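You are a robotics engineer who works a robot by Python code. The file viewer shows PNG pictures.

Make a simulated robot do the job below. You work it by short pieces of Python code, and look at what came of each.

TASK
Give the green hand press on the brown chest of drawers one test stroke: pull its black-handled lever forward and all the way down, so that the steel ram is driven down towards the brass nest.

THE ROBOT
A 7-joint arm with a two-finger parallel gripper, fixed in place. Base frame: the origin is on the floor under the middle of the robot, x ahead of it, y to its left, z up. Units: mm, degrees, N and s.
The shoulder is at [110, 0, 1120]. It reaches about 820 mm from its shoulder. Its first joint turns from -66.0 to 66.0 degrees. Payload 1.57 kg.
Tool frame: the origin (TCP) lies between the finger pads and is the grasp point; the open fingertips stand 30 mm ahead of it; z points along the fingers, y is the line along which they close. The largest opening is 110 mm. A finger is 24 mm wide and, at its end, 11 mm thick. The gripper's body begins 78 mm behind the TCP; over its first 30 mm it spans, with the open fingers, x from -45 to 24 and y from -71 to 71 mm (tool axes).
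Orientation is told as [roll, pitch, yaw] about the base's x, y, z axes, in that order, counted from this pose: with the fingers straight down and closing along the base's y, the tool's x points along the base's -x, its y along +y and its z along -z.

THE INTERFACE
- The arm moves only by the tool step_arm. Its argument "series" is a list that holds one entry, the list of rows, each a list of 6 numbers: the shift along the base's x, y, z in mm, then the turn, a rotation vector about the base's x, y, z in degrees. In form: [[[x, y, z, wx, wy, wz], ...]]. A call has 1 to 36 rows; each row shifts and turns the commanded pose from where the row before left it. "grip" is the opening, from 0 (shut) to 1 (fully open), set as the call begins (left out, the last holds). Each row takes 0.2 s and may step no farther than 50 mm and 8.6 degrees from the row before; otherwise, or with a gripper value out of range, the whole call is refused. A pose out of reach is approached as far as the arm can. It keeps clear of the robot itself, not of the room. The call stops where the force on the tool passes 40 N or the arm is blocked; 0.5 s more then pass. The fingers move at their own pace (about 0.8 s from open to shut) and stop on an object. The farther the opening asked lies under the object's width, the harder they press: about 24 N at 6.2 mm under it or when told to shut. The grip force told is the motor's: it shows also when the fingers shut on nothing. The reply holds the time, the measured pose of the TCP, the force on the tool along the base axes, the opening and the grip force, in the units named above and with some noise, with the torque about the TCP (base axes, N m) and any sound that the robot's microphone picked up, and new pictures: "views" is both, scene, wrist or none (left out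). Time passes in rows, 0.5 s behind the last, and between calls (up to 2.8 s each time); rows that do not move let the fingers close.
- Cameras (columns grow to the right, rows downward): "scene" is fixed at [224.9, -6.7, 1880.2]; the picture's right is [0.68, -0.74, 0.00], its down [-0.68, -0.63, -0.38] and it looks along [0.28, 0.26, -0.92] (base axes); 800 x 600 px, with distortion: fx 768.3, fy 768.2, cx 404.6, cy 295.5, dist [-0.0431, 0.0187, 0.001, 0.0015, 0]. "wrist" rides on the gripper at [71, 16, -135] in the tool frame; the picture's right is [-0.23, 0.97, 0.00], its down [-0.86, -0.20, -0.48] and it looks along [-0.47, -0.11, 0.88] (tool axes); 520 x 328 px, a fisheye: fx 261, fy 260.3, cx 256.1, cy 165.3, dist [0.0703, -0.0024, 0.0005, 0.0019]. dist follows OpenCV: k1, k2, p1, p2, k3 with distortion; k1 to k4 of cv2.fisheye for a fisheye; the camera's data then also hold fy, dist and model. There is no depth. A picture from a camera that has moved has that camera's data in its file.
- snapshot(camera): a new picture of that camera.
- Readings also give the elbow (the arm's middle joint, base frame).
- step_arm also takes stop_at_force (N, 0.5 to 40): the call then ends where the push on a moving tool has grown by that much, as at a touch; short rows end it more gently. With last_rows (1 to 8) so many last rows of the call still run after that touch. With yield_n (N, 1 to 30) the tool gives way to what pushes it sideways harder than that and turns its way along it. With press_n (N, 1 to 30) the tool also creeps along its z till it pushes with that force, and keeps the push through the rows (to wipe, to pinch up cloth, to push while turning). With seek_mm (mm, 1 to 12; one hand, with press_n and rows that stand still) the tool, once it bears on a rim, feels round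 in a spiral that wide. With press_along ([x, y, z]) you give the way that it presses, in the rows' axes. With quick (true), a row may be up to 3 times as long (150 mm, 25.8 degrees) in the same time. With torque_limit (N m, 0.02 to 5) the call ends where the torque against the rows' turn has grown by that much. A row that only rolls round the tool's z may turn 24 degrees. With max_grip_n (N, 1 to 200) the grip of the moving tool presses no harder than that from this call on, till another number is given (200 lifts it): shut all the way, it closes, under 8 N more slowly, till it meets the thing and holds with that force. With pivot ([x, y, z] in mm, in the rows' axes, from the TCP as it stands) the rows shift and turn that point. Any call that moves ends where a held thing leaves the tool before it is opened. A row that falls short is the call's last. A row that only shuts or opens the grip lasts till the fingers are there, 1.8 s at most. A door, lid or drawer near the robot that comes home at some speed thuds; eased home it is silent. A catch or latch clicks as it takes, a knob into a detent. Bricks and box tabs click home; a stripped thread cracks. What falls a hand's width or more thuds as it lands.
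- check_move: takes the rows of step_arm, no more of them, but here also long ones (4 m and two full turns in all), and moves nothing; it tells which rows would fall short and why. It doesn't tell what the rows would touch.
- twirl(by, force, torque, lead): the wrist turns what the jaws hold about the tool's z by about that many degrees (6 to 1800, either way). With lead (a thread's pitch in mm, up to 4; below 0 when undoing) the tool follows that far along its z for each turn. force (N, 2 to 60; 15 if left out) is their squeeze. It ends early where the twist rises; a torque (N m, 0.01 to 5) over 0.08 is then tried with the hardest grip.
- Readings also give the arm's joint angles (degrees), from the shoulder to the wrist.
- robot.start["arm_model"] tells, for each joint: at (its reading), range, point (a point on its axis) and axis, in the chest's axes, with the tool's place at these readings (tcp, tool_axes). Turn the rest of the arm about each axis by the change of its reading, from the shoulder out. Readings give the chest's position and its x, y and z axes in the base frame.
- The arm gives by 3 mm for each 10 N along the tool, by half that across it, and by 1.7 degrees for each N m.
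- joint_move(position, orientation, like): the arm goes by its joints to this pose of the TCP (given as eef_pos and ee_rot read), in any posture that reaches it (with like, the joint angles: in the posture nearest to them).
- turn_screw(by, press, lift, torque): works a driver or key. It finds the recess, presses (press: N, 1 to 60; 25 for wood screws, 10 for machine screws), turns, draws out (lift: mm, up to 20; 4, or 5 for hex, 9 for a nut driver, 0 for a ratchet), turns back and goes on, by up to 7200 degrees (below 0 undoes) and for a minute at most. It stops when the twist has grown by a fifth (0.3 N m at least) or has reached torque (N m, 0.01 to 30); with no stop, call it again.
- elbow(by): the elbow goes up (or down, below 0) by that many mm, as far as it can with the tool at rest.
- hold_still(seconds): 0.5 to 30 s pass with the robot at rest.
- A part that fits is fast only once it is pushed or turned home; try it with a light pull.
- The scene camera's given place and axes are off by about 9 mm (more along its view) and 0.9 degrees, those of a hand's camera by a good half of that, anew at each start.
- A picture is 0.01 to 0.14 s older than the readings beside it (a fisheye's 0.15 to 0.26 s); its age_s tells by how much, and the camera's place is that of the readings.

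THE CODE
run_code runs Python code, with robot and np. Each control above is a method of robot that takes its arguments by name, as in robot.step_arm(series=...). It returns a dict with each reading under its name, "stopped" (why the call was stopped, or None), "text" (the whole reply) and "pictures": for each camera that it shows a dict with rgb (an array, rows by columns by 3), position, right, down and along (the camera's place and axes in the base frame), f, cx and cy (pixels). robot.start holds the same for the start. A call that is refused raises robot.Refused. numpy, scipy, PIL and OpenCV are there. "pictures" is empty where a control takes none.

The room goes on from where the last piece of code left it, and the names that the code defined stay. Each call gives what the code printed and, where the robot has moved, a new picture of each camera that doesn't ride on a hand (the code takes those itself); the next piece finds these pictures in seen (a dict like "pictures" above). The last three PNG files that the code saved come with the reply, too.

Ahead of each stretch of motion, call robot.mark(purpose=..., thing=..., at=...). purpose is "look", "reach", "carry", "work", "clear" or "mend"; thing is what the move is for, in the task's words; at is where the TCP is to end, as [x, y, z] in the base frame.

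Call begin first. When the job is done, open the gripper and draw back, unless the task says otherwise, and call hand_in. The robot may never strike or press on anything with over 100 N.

Request:
begin()

```text
The code runs in /workdir/runs/start0.
time_s: 0.0
eef_pos: [350.7, 168.6, 1261.7]
ee_rot: [0.0, 0.0, 0.0]
contact_force: [-0.1, 0.3, 0.5]
torque: [-0.04, 0.02, -0.04]
width: 109.8
finger_force: 0.0
joint angles: [-43.4, 3.8, 0.7, 82.0, -0.1, 94.2, 44.1]
elbow: [146.3, 34.0, 1453.1]
chest position: [109.9, 0.1, 1120.2]
chest axes: [[1.0, 0.0004, 0.0], [-0.0004, 1.0, 0.0], [0.0, 0.0, 1.0]]
at 0 s; pictures: scene
```

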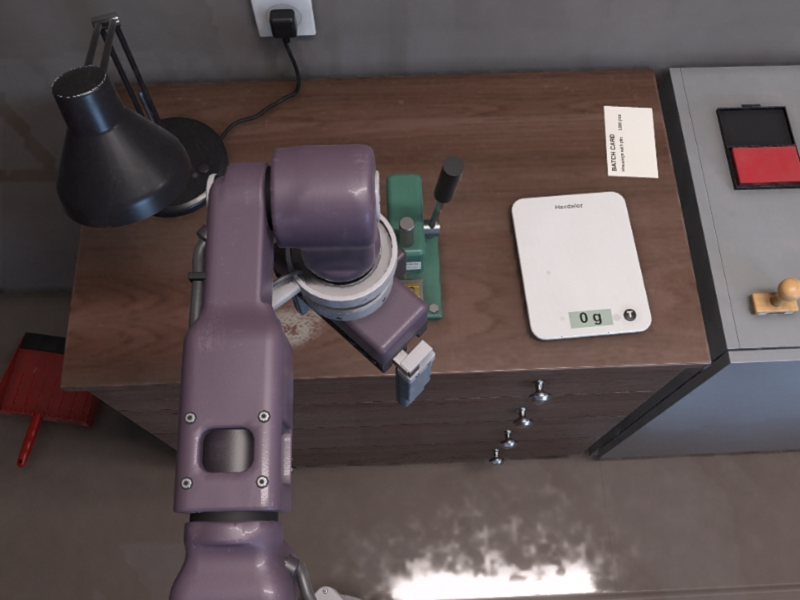

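```python
from PIL import Image
import cv2
print(robot.start.keys())
print(robot.start['arm_model'])
s=robot.snapshot(camera='scene'); w=robot.snapshot(camera='wrist')
print(s['text']); print(w['text'])
S0=s['pictures']['scene']; W0=w['pictures']['wrist']
print({k:v for k,v in S0.items() if k!='rgb'}); print({k:v for k,v in W0.items() if k!='rgb'})
Image.fromarray(S0['rgb']).crop((340,130,520,350)).resize((900,1100),Image.BICUBIC).save('s0.png')
Image.fromarray(W0['rgb']).resize((1560,984),Image.BICUBIC).save('w0.png')
```

```text
dict_keys(['stopped', 'text', 'time_s', 'eef_pos', 'ee_rot', 'contact_force', 'torque', 'width', 'finger_force', 'joint angles', 'elbow', 'chest position', 'chest axes', 'pictures', 'arm_model'])
{'at': [-43.36, 3.82, 0.74, 82.02, -0.06, 94.17, 44.07], 'range': [[-64.0, 64.0], [-84.0, 118.0], [-147.0, 147.0], [2.0, 147.0], [-164.0, 164.0], [-115.0, 115.0], [-172.0, 172.0]], 'point': [[0.0, 0.0, -114.0], [0.0, 0.0, 0.0], [4.9, 4.6, 100.7], [35.6, 34.1, 333.9], [90.0, 86.8, 366.4], [240.9, 168.4, 378.4], [240.9, 168.4, 314.4]], 'axis': [[0.0, 0.0, -1.0], [-0.6866, 0.727, 0.0], [0.0484, 0.0457, 0.9978], [-0.6959, 0.7181, 0.0009], [0.7163, 0.694, 0.0726], [-0.6959, 0.7182, -0.0001], [0.0, -0.0001, -1.0]], 'slides': [False, False, False, False, False, False, False], 'tcp': [240.9, 168.4, 141.4], 'tool_axes': [[-1.0, -0.0004, 0.0], [-0.0004, 1.0, -0.0001], [0.0, -0.0001, -1.0]]}
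taken
taken
{'position': array([ 224.9,   -6.7, 1880.2]), 'right': array([ 0.6778, -0.7352,  0.    ]), 'down': array([-0.6795, -0.6264, -0.382 ]), 'along': array([ 0.2808,  0.2589, -0.9242]), 'f': 768.3, 'cx': 404.6, 'cy': 295.5, 'fy': 768.2, 'dist': array([-0.0431,  0.0187,  0.001 ,  0.0015,  0.    ]), 'model': 'radial', 'age_s': 0.086}
{'position': array([ 280.2,  185.7, 1398. ]), 'right': array([ 0.2262,  0.9741, -0.    ]), 'down': array([ 0.8551, -0.1985,  0.479 ]), 'along': array([ 0.4666, -0.1084, -0.8779]), 'f': 261.0, 'cx': 256.1, 'cy': 165.3, 'fy': 260.3, 'dist': array([ 0.0703, -0.0024,  0.0005,  0.0019]), 'model': 'fisheye', 'age_s': 0.218}
at 0 s; pictures: s0.png, w0.png
```

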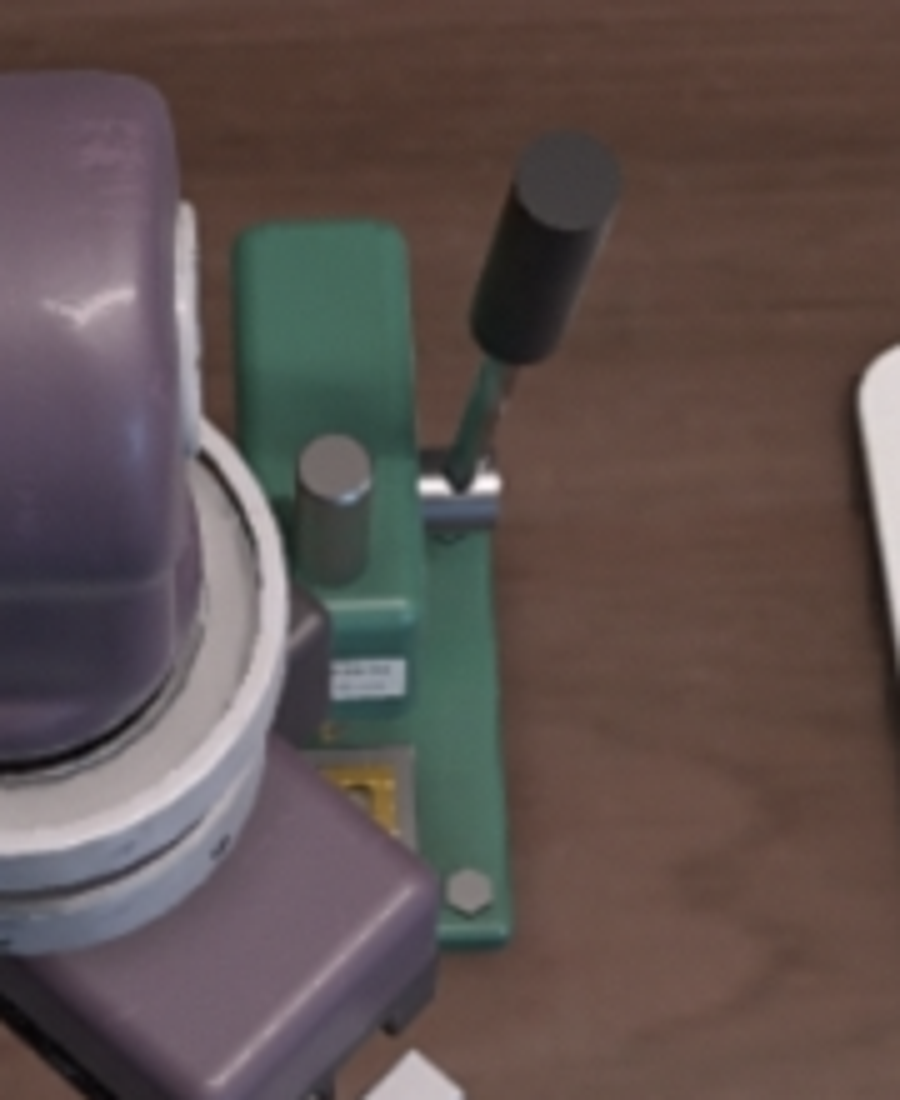

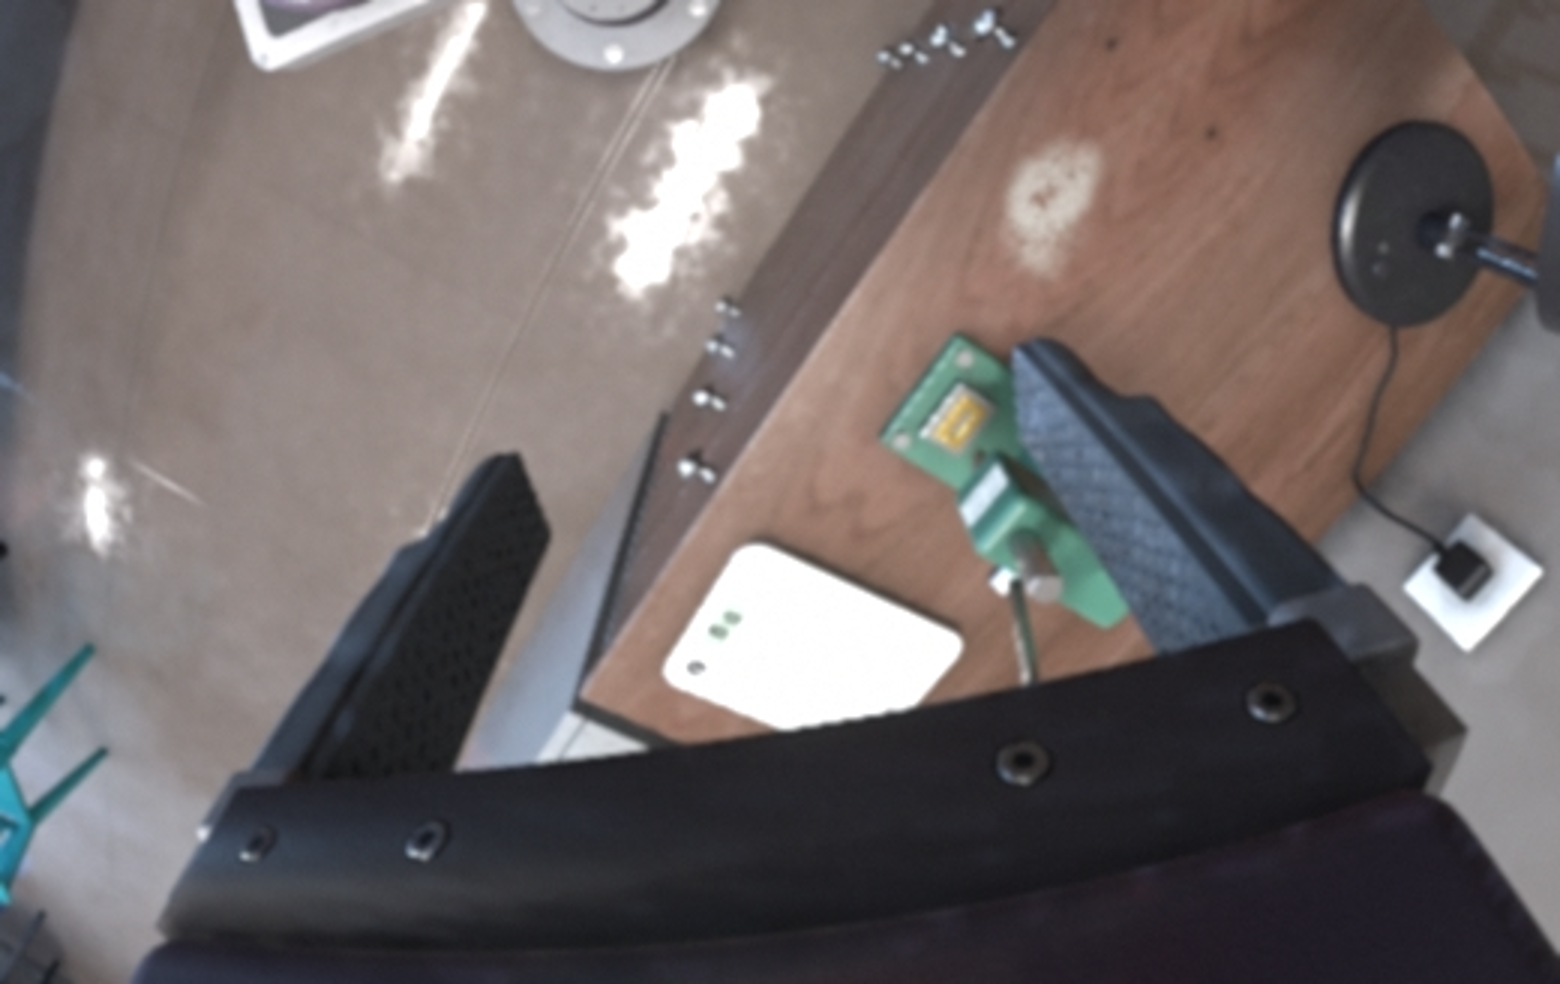

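```python
from scipy.spatial.transform import Rotation as Rot
np.set_printoptions(precision=2,suppress=True,linewidth=150)
def KD(P):
    return np.array([[P['f'],0,P['cx']],[0,P['fy'],P['cy']],[0,0,1.]]),np.array(P['dist'],float)
def Rc(P): return np.stack([P['right'],P['down'],P['along']],1)
def ray(P,uv):
    K,D=KD(P); p=np.array(uv,float).reshape(1,1,2)
    n=(cv2.fisheye.undistortPoints(p,K,D) if P['model']=='fisheye' else cv2.undistortPoints(p,K,D)).ravel()
    d=Rc(P)@np.array([n[0],n[1],1]); return np.array(P['position'],float),d/np.linalg.norm(d)
def proj(P,X):
    K,D=KD(P); X=np.atleast_2d(np.array(X,float)); c=(X-P['position'])@Rc(P)
    if P['model']=='fisheye': return cv2.fisheye.projectPoints(c.reshape(-1,1,3),np.zeros(3),np.zeros(3),K,D)[0].reshape(-1,2)
    return cv2.projectPoints(c.reshape(-1,1,3),np.zeros(3),np.zeros(3),K,D)[0].reshape(-1,2)
def tri(*obs):
    A=np.zeros((3,3));b=np.zeros(3);rs=[ray(P,uv) for P,uv in obs]
    for o,d in rs:
        M=np.eye(3)-np.outer(d,d);A+=M;b+=M@o
    X=np.linalg.solve(A,b)
    return X,[round(float(np.linalg.norm(np.cross(X-o,d))),1) for o,d in rs]
def onz(P,uv,z):
    o,d=ray(P,uv); return o+d*(z-o[2])/d[2]
sc=lambda u,v:((u+.5)/5-.5+340,(v+.5)/5-.5+130)
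wc=lambda u,v:((u+.5)/3-.5,(v+.5)/3-.5)
for n,a,b in [('bolt',sc(468,890),wc(902,441)),('ramtop',sc(335,465),wc(1044,587)),('hub',sc(461,480),wc(1015,585)),('T',(629.5,314.5),wc(696,667)),('corner',(710,363),wc(581,697)),('plug',(283,20),wc(1468,575)),('knob',(541,396),wc(688,466)),('basecorner',sc(510,935),wc(880,437))]:
    print(n,*tri((S0,a),(W0,b)))
print(ray(S0,sc(568,178)),ray(S0,sc(515,320)))
```

```text
bolt [543.74 231.63 864.13] [5.0, 5.0]
ramtop [ 538.58  276.81 1074.66] [3.5, 3.5]
hub [ 582.28  274.28 1011.02] [2.3, 2.3]
T [723.11  19.78 865.51] [5.6, 5.6]
corner [ 748.49 -105.82  851.52] [4.7, 4.7]
plug [700.1  678.15 986.96] [0.0, 0.0]
knob [578.64  43.77 757.58] [6.4, 6.4]
basecorner [545.94 217.06 847.04] [6.0, 6.0]
(array([ 224.9,   -6.7, 1880.2]), array([ 0.43,  0.31, -0.85])) (array([ 224.9,   -6.7, 1880.2]), array([ 0.4 ,  0.3 , -0.86]))
at 0 s; pictures: none, as the robot has not moved
```

```python
acc=[robot.snapshot(camera='scene')['pictures']['scene']['rgb'].astype(float) for i in range(8)]
S0m=np.mean(acc,0)
acc=[robot.snapshot(camera='wrist')['pictures']['wrist']['rgb'].astype(float) for i in range(8)]
W0m=np.mean(acc,0)
def crop(img,box,k,name,gamma=1.0,grid=10,pts=None):
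    a=np.clip(255*(np.array(img,float)/255)**gamma,0,255).astype(np.uint8)
    x0,y0,x1,y1=box
    c=cv2.resize(a[y0:y1,x0:x1],None,fx=k,fy=k,interpolation=cv2.INTER_CUBIC).copy()
    if grid:
        for x in range((x0//grid+1)*grid,x1,grid):
            X=int((x-x0+.5)*k); cv2.line(c,(X,0),(X,8),(255,255,0),1); cv2.putText(c,str(x),(X-12,20),0,.4,(255,255,0),1)
        for y in range((y0//grid+1)*grid,y1,grid):
            Y=int((y-y0+.5)*k); cv2.line(c,(0,Y),(8,Y),(255,255,0),1); cv2.putText(c,str(y),(10,Y+4),0,.4,(255,255,0),1)
    if pts is not None:
        for u,v in pts: cv2.circle(c,(int((u-x0+.5)*k),int((v-y0+.5)*k)),2,(255,0,0),-1)
    Image.fromarray(c).save(name)
crop(S0m,(380,150,480,250),10,'s0.png',.7)
crop(W0m,(280,100,390,235),8,'w0.png',1)
a=onz(S0,(62,388),850);b=onz(S0,(710,363),850);print(a,b,np.degrees(np.arctan2(*(a-b)[[1,0]]))-90)
a=onz(S0,sc(492,535),860);b=onz(S0,sc(510,925),860);print(a,b,np.degrees(np.arctan2(*(a-b)[[1,0]])))
a=onz(S0,sc(408,240),1035);b=onz(S0,sc(418,605),1035);print(a,b,np.degrees(np.arctan2(*(a-b)[[1,0]])))
a=onz(W0,wc(965,358),864);b=onz(W0,wc(902,441),864);print(a,b,np.degrees(np.arctan2(*(a-b)[[1,0]]))-90)
for z in (1140,1170,1200,1230): print(onz(S0,sc(568,178),z))
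```

```text
[111.26 539.04 850.  ] [ 753.6  -103.44  850.  ] 44.99399162363309
[638.03 306.79 860.  ] [548.92 220.49 860.  ] 44.07995876058257
[ 615.4   324.64 1035.  ] [ 540.67  253.57 1035.  ] 43.55908440847377
[484.12 283.88 864.  ] [539.75 228.13 864.  ] 44.94179670775645
[ 603.2   267.91 1140.  ]
[ 587.87  256.78 1170.  ]
[ 572.53  245.65 1200.  ]
[ 557.2   234.52 1230.  ]
at 0 s; pictures: s0.png, w0.png
```

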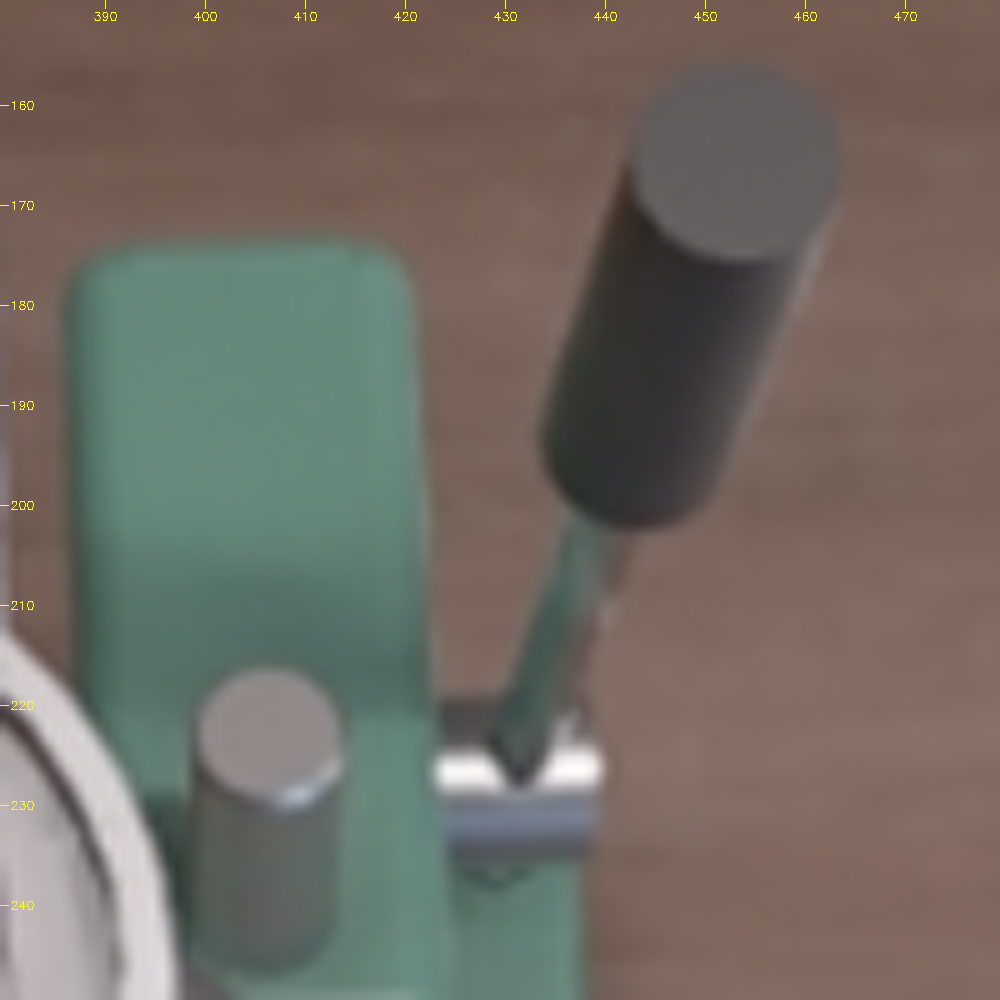

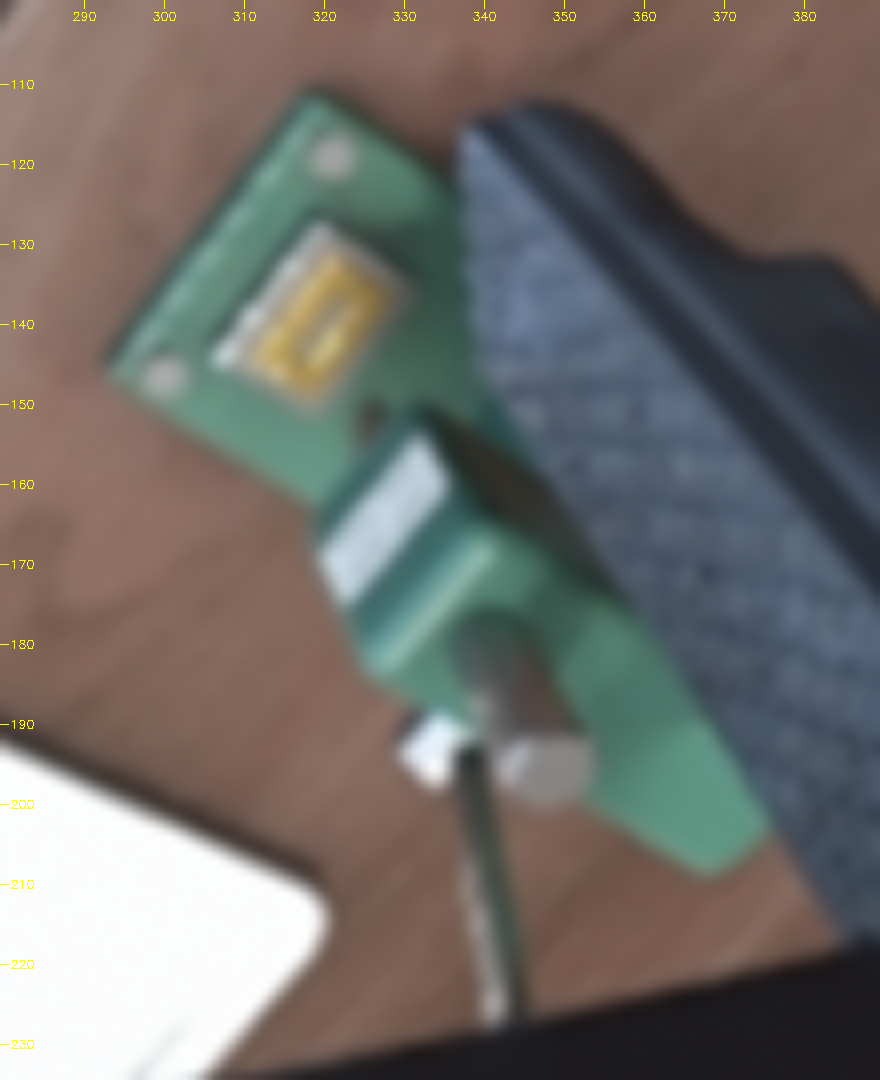

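```python
def plane(P,a,b):
    o,d1=ray(P,a);_,d2=ray(P,b);n=np.cross(d1,d2);return o,n/np.linalg.norm(n)
o2,n2=plane(W0,(337.6,194),(342.8,226))
def hit(P,uv,o,n):
    p,d=ray(P,uv);return p+d*((o-p)@n)/(d@n)
A=np.array([1,1,0])/2**.5; L=np.array([-1,1,0])/2**.5; Z=np.array([0,0,1.])
loc=lambda X:np.array([X@A,X@L,X[2]])
glo=lambda a,l,z:a*A+l*L+z*Z
for uv in [(431,227.5),(432,224),(442.6,193.5),(453.2,165.5)]:
    X=hit(S0,uv,o2,n2);print(X,loc(X))
print(loc(np.array([350.7,168.6,1261.7])),loc(np.array([110,0,1120.])),loc(np.array([538.58,276.81,1074.66])))
R0=np.diag([-1.,1,-1])
def Rtool(phi,yaw=45): return Rot.from_euler('z',yaw,degrees=True)*Rot.from_euler('y',-phi,degrees=True)
cur={'p':np.array(robot.start['eef_pos'],float),'R':Rot.from_euler('xyz',robot.start['ee_rot'],degrees=True)}
def rows_to(p0,Ra,p1,Rb,n,ease=True):
    s=np.linspace(0,1,n+1)
    if ease: s=0.5*s+0.5*(3*s**2-2*s**3)
    rv=(Rb*Ra.inv()).as_rotvec(degrees=True)
    return [list(map(float,np.r_[(p1-p0)*d,rv*d])) for d in np.diff(s)]
for phi in (30,40,50,60):
    r=rows_to(cur['p'],cur['R'],glo(600,-225,1160),Rtool(phi),1)+rows_to(glo(600,-225,1160),Rtool(phi),glo(450,-225,980),Rtool(phi+20),1)
    print(phi,robot.check_move(series=[r])['text'])
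```

```text
[ 567.9   265.53 1041.83] [ 589.32 -213.81 1041.83]
[ 566.23  263.04 1056.55] [ 586.38 -214.39 1056.55]
[ 559.75  246.33 1157.46] [ 569.99 -221.62 1157.46]
[ 557.49  234.69 1228.93] [ 560.16 -228.25 1228.93]
[ 367.2  -128.76 1261.7 ] [  77.78  -77.78 1120.  ] [ 576.57 -185.1  1074.66]
30 every row is in reach
40 every row is in reach
50 every row is in reach
60 every row is in reach
at 0 s; pictures: scene
```

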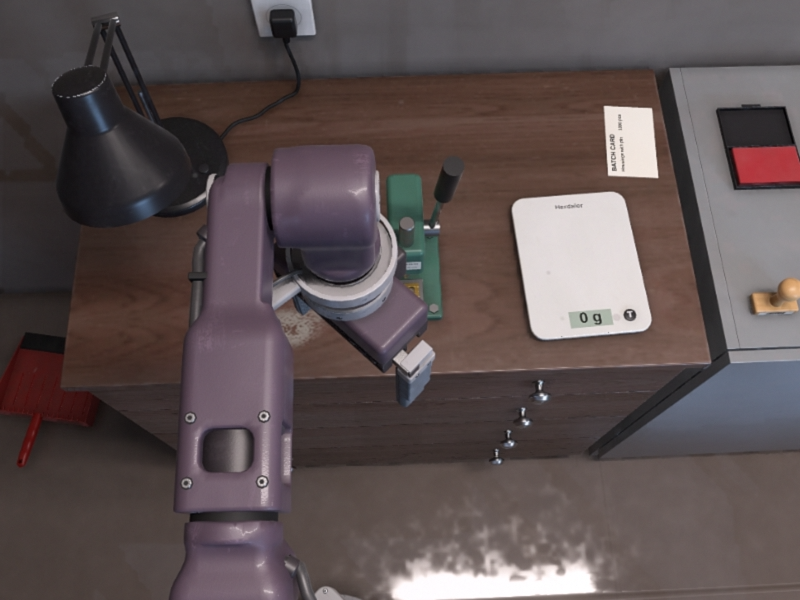

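```python
def arc_check(hub,r,th0,th1,ph0,ph1,n=12,yaw=45):
    P=lambda t:glo(hub[0]-r*np.sin(np.radians(t)),hub[1],hub[2]+r*np.cos(np.radians(t)))
    ts=np.linspace(th0,th1,n+1);ps=np.linspace(ph0,ph1,n+1)
    rows=rows_to(cur['p'],cur['R'],P(th0),Rtool(ph0,yaw),1)
    for i in range(n): rows+=rows_to(P(ts[i]),Rtool(ps[i],yaw),P(ts[i+1]),Rtool(ps[i+1],yaw),1)
    return robot.check_move(series=[rows])['text']
for ph0,ph1 in [(0,90),(10,100),(20,80),(20,70),(30,60)]:
    print(ph0,ph1,arc_check((595,-220,1025),160,5,95,ph0,ph1,9))
```

```text
0 90 would fall short: row 1, 9, 10 (row 1: joint 6 at its end (1 is at the shoulder); short by 19.0 mm and 3.0 degrees; another posture of the arm reaches the last pose)
10 100 would fall short: row 8, 9, 10 (row 8: joint 4, 7 at its end (1 is at the shoulder); short by 8.0 mm and 3.0 degrees; another posture of the arm reaches the last pose)
20 80 would fall short: row 9, 10 (row 9: joint 4, 7 at its end (1 is at the shoulder); short by 9.0 mm and 2.0 degrees; another posture of the arm reaches the last pose)
20 70 every row is in reach
30 60 every row is in reach
at 0 s; pictures: scene
```

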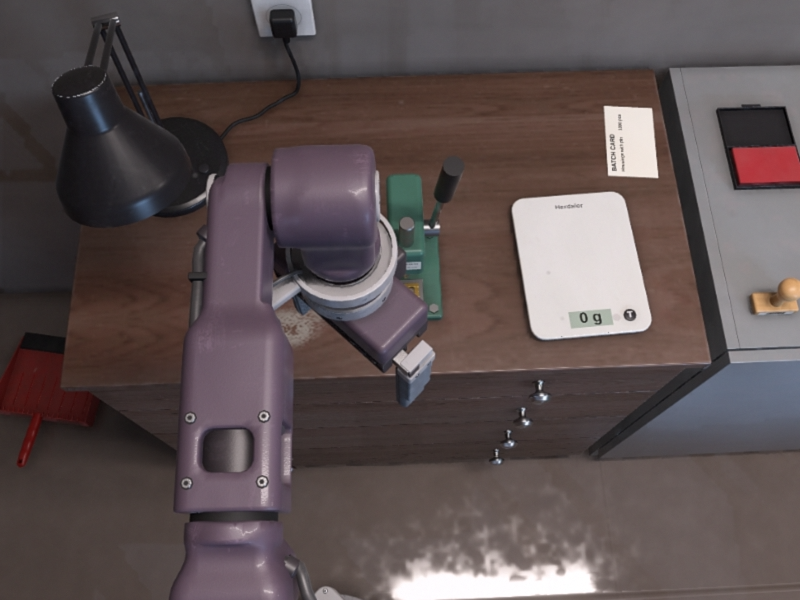

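```python
def state(r):
    return np.array(r['eef_pos'],float),Rot.from_euler('xyz',r['ee_rot'],degrees=True)
p1=glo(490,-220,1262);R1=Rtool(30)
rows=rows_to(cur['p'],cur['R'],p1,R1,10)
print(robot.check_move(series=[rows])['text'])
robot.mark(purpose='reach',thing='black-handled lever of the green hand press',at=[float(x) for x in p1])
r=robot.step_arm(series=[rows],grip=0.7,views='wrist')
cur={'p':p1,'R':R1}
print(r['text'])
def avg(cam,n=6):
    ps=[robot.snapshot(camera=cam)['pictures'][cam] for i in range(n)]
    P=dict(ps[-1]);P['rgb']=np.mean([p['rgb'] for p in ps],0)
    for k in ('position','right','down','along'): P[k]=np.mean([p[k] for p in ps],0)
    return P
W1=avg('wrist');S1=avg('scene')
crop(W1['rgb'],(0,0,520,328),3,'w1.png',grid=20)
```

```text
every row is in reach
time_s: 2.5
eef_pos: [502.9, 192.2, 1259.7]
ee_rot: [0.2, -30.2, 44.8]
contact_force: [-0.2, 0.5, -0.1]
torque: [0.0, -0.02, -0.03]
width: 77.2
finger_force: 0.1
joint angles: [-28.4, 9.1, -1.3, 81.3, 10.4, 60.9, -20.4]
elbow: [182.1, 38.0, 1445.8]
joints allow a turn about the tool's z of: [200.0, -150.0]
chest position: [109.9, 0.1, 1120.2]
chest axes: [[1.0, 0.0, 0.0], [0.0, 1.0, 0.0], [0.0, 0.0, 1.0]]
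at 3 s; pictures: scene, w1.png
```

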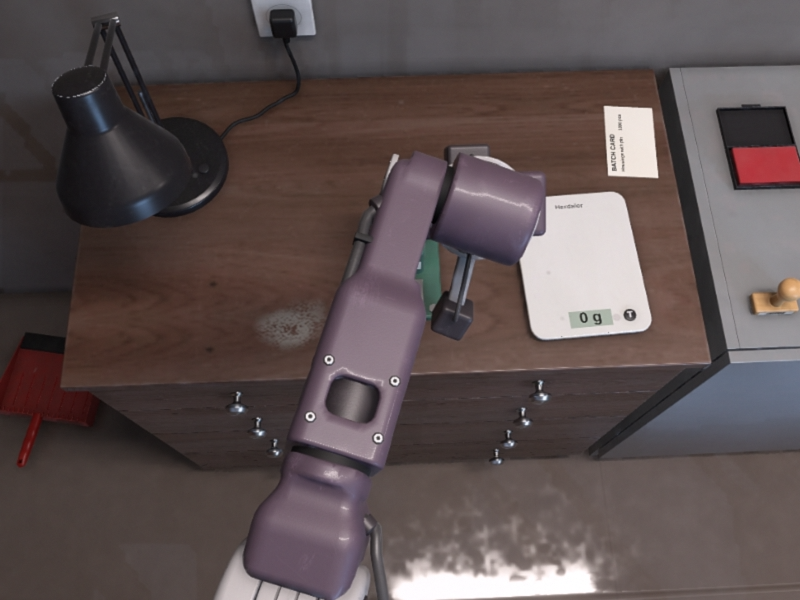

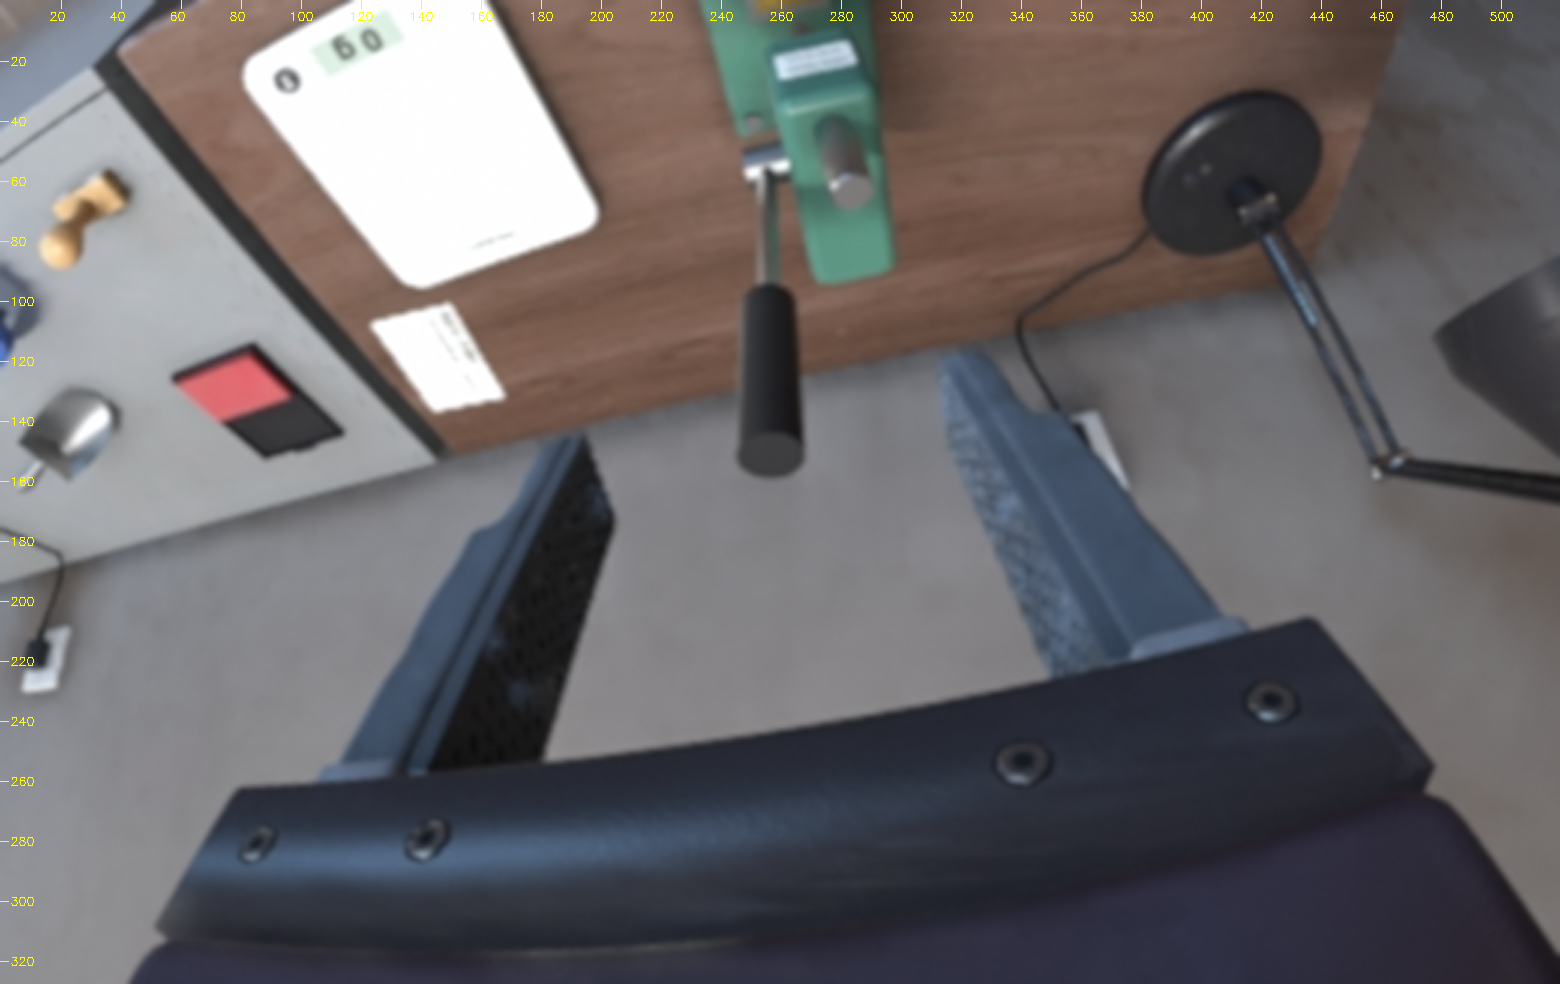

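```python
crop(W1['rgb'],(225,0,325,170),7,'w1.png',.8)
crop(W1['rgb'],(20,0,220,170),6,'w1b.png',1)
crop(S0m,(490,50,800,380),4,'s0b.png',1,grid=20)
for n,obs in [('top',[(S0,(453.2,165.5)),(W1,(256.5,150.8))]),('hub',[(S0,(431,227)),(W1,(255,54))]),('ram',[(S0,(406.5,222.8)),(W1,(283.5,62.8)),(W0,(347.7,195.3))]),('T',[(S0,(629.5,314.5)),(W1,wc(287,80)),(W0,wc(696,667))])]:
    X,e=tri(*obs);print(n,loc(X),e)
```

```text
top [ 588.28 -230.4  1184.01] [2.3, 2.3]
hub [ 647.78 -216.11  928.13] [4.6, 4.6]
ram [ 568.23 -180.95 1082.88] [6.6, 6.7, 2.7]
T [ 521.73 -495.45  865.54] [9.1, 7.0, 2.3]
at 3 s; pictures: w1.png, w1b.png, s0b.png
```

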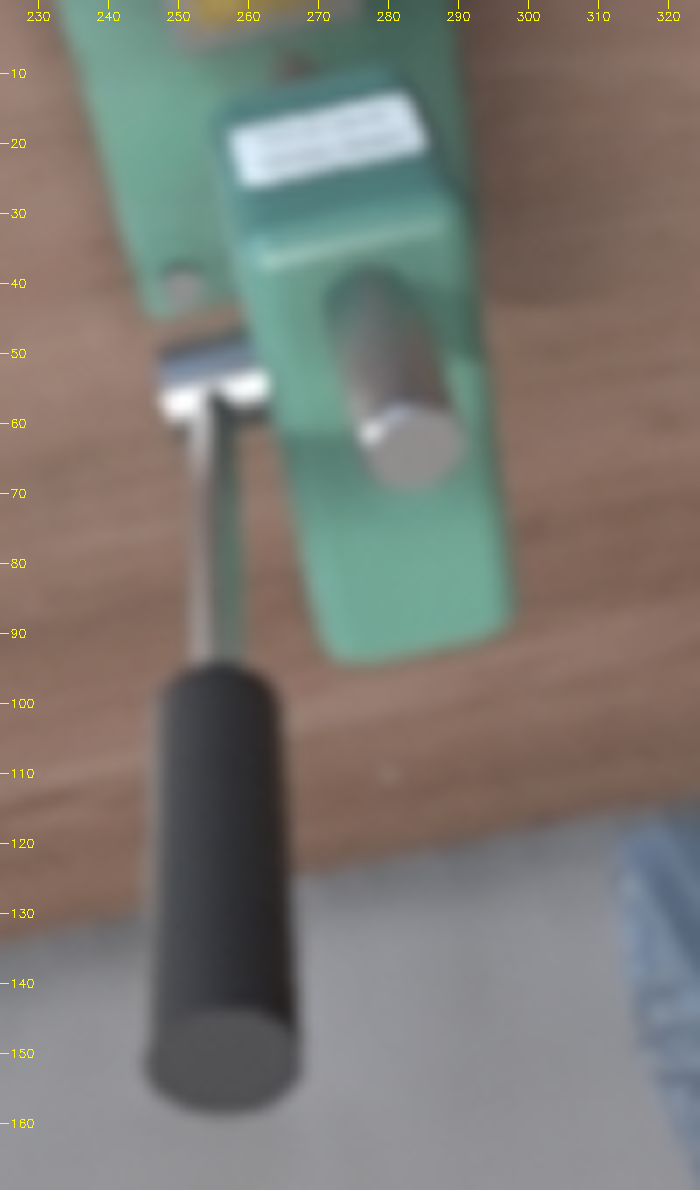

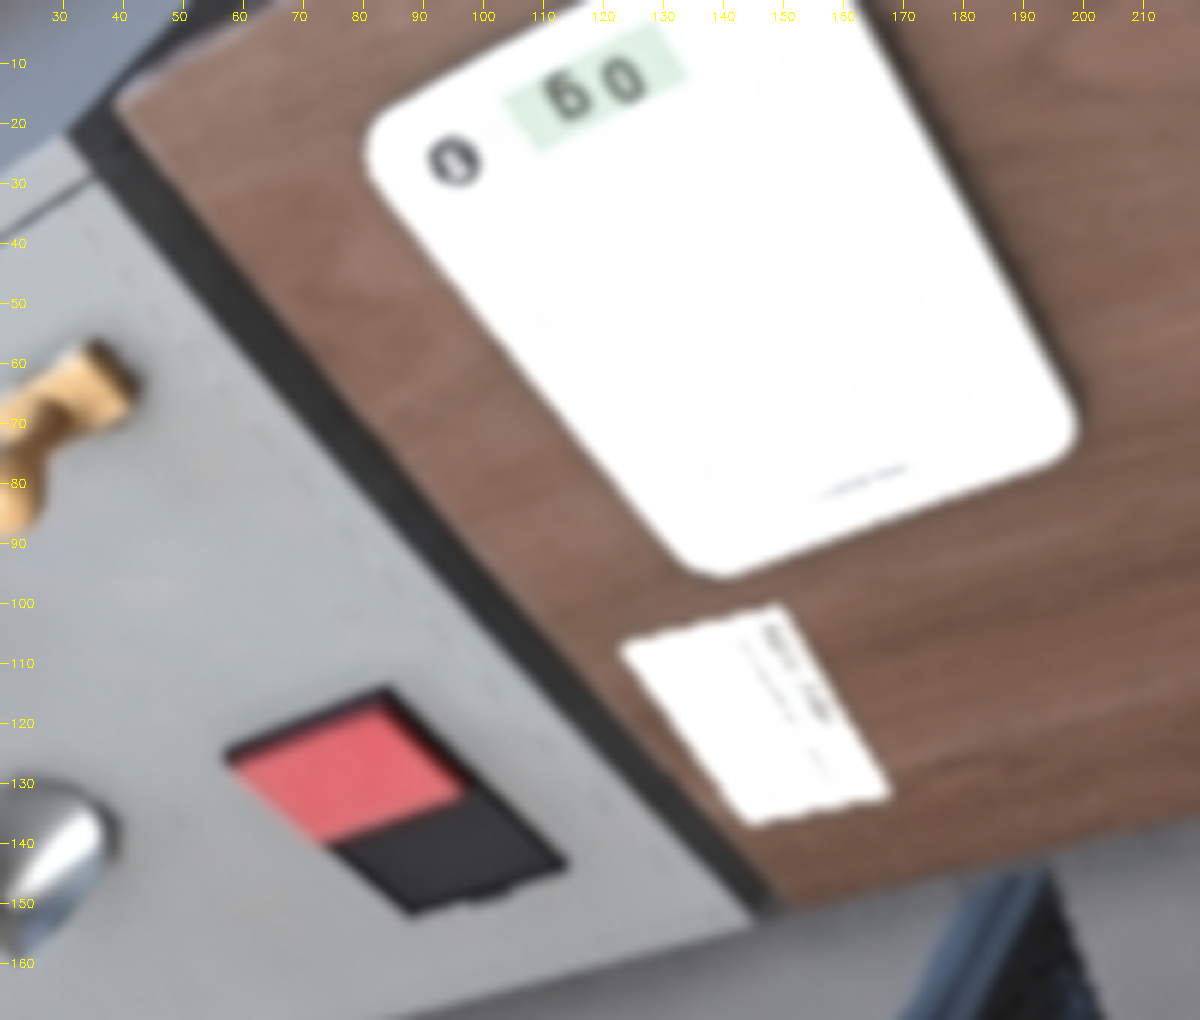

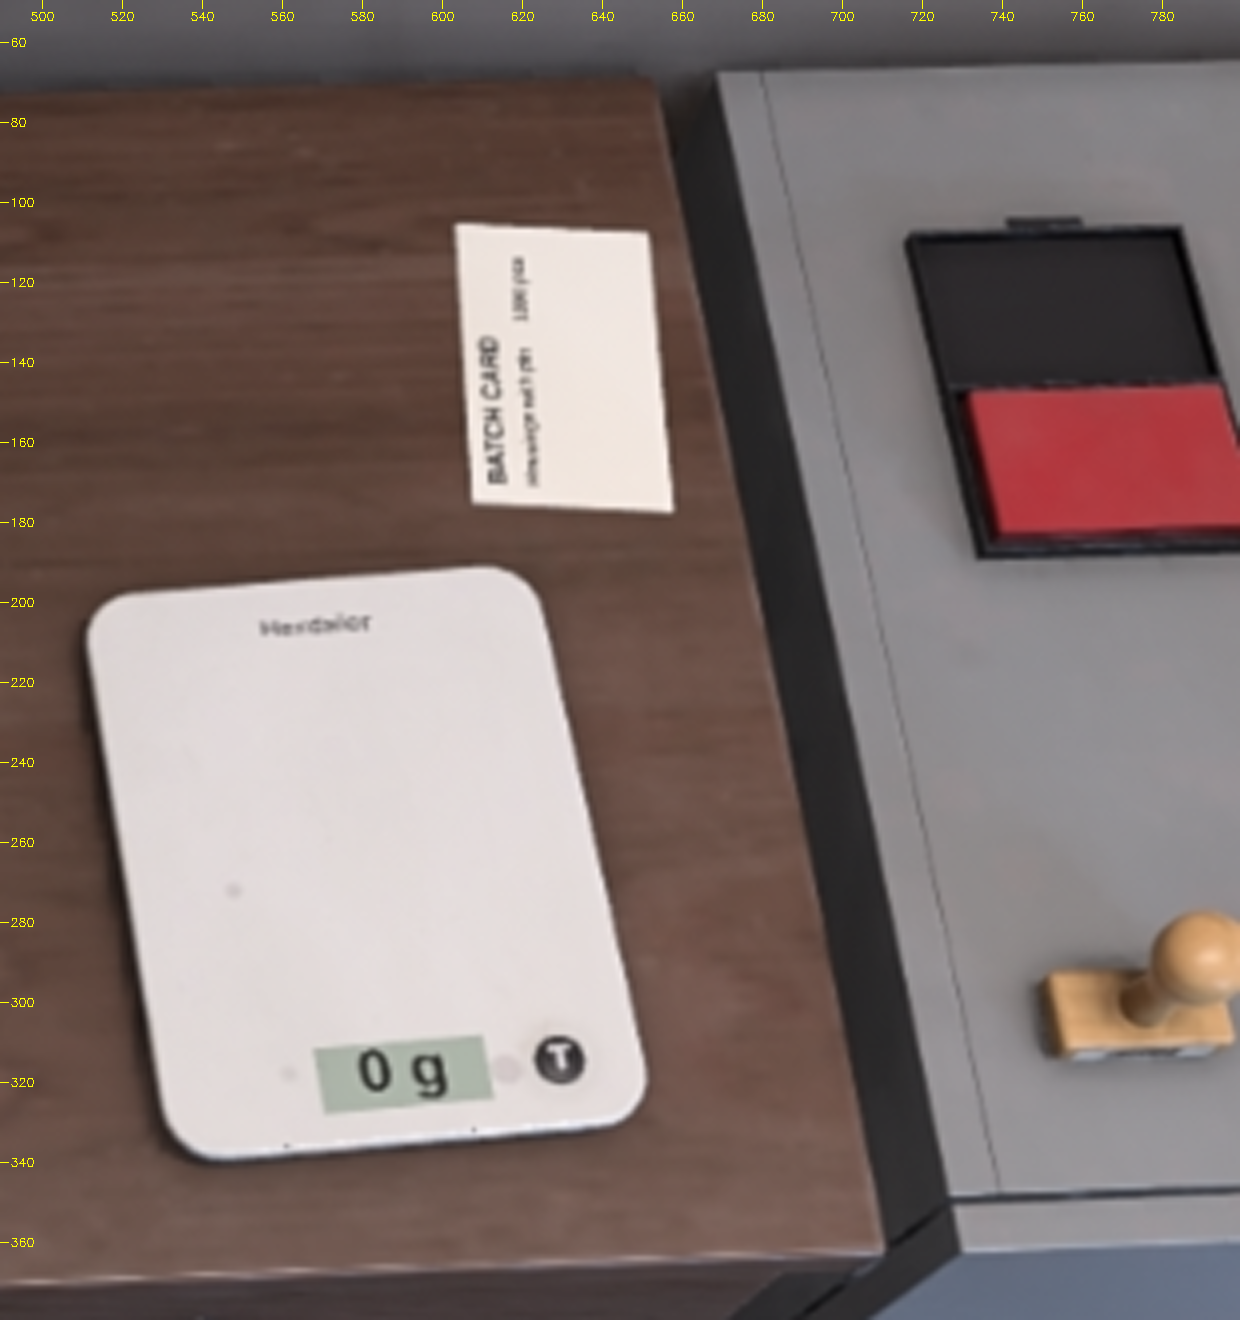

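```python
crop(S1['rgb'],(120,0,340,230),5,'a.png',.7,grid=20)
crop(S1['rgb'],(200,280,580,480),4,'b.png',.8,grid=20)
crop(W0m,(180,0,520,250),4,'c.png',1,grid=20)
```

```text
at 3 s; pictures: a.png, b.png, c.png
```

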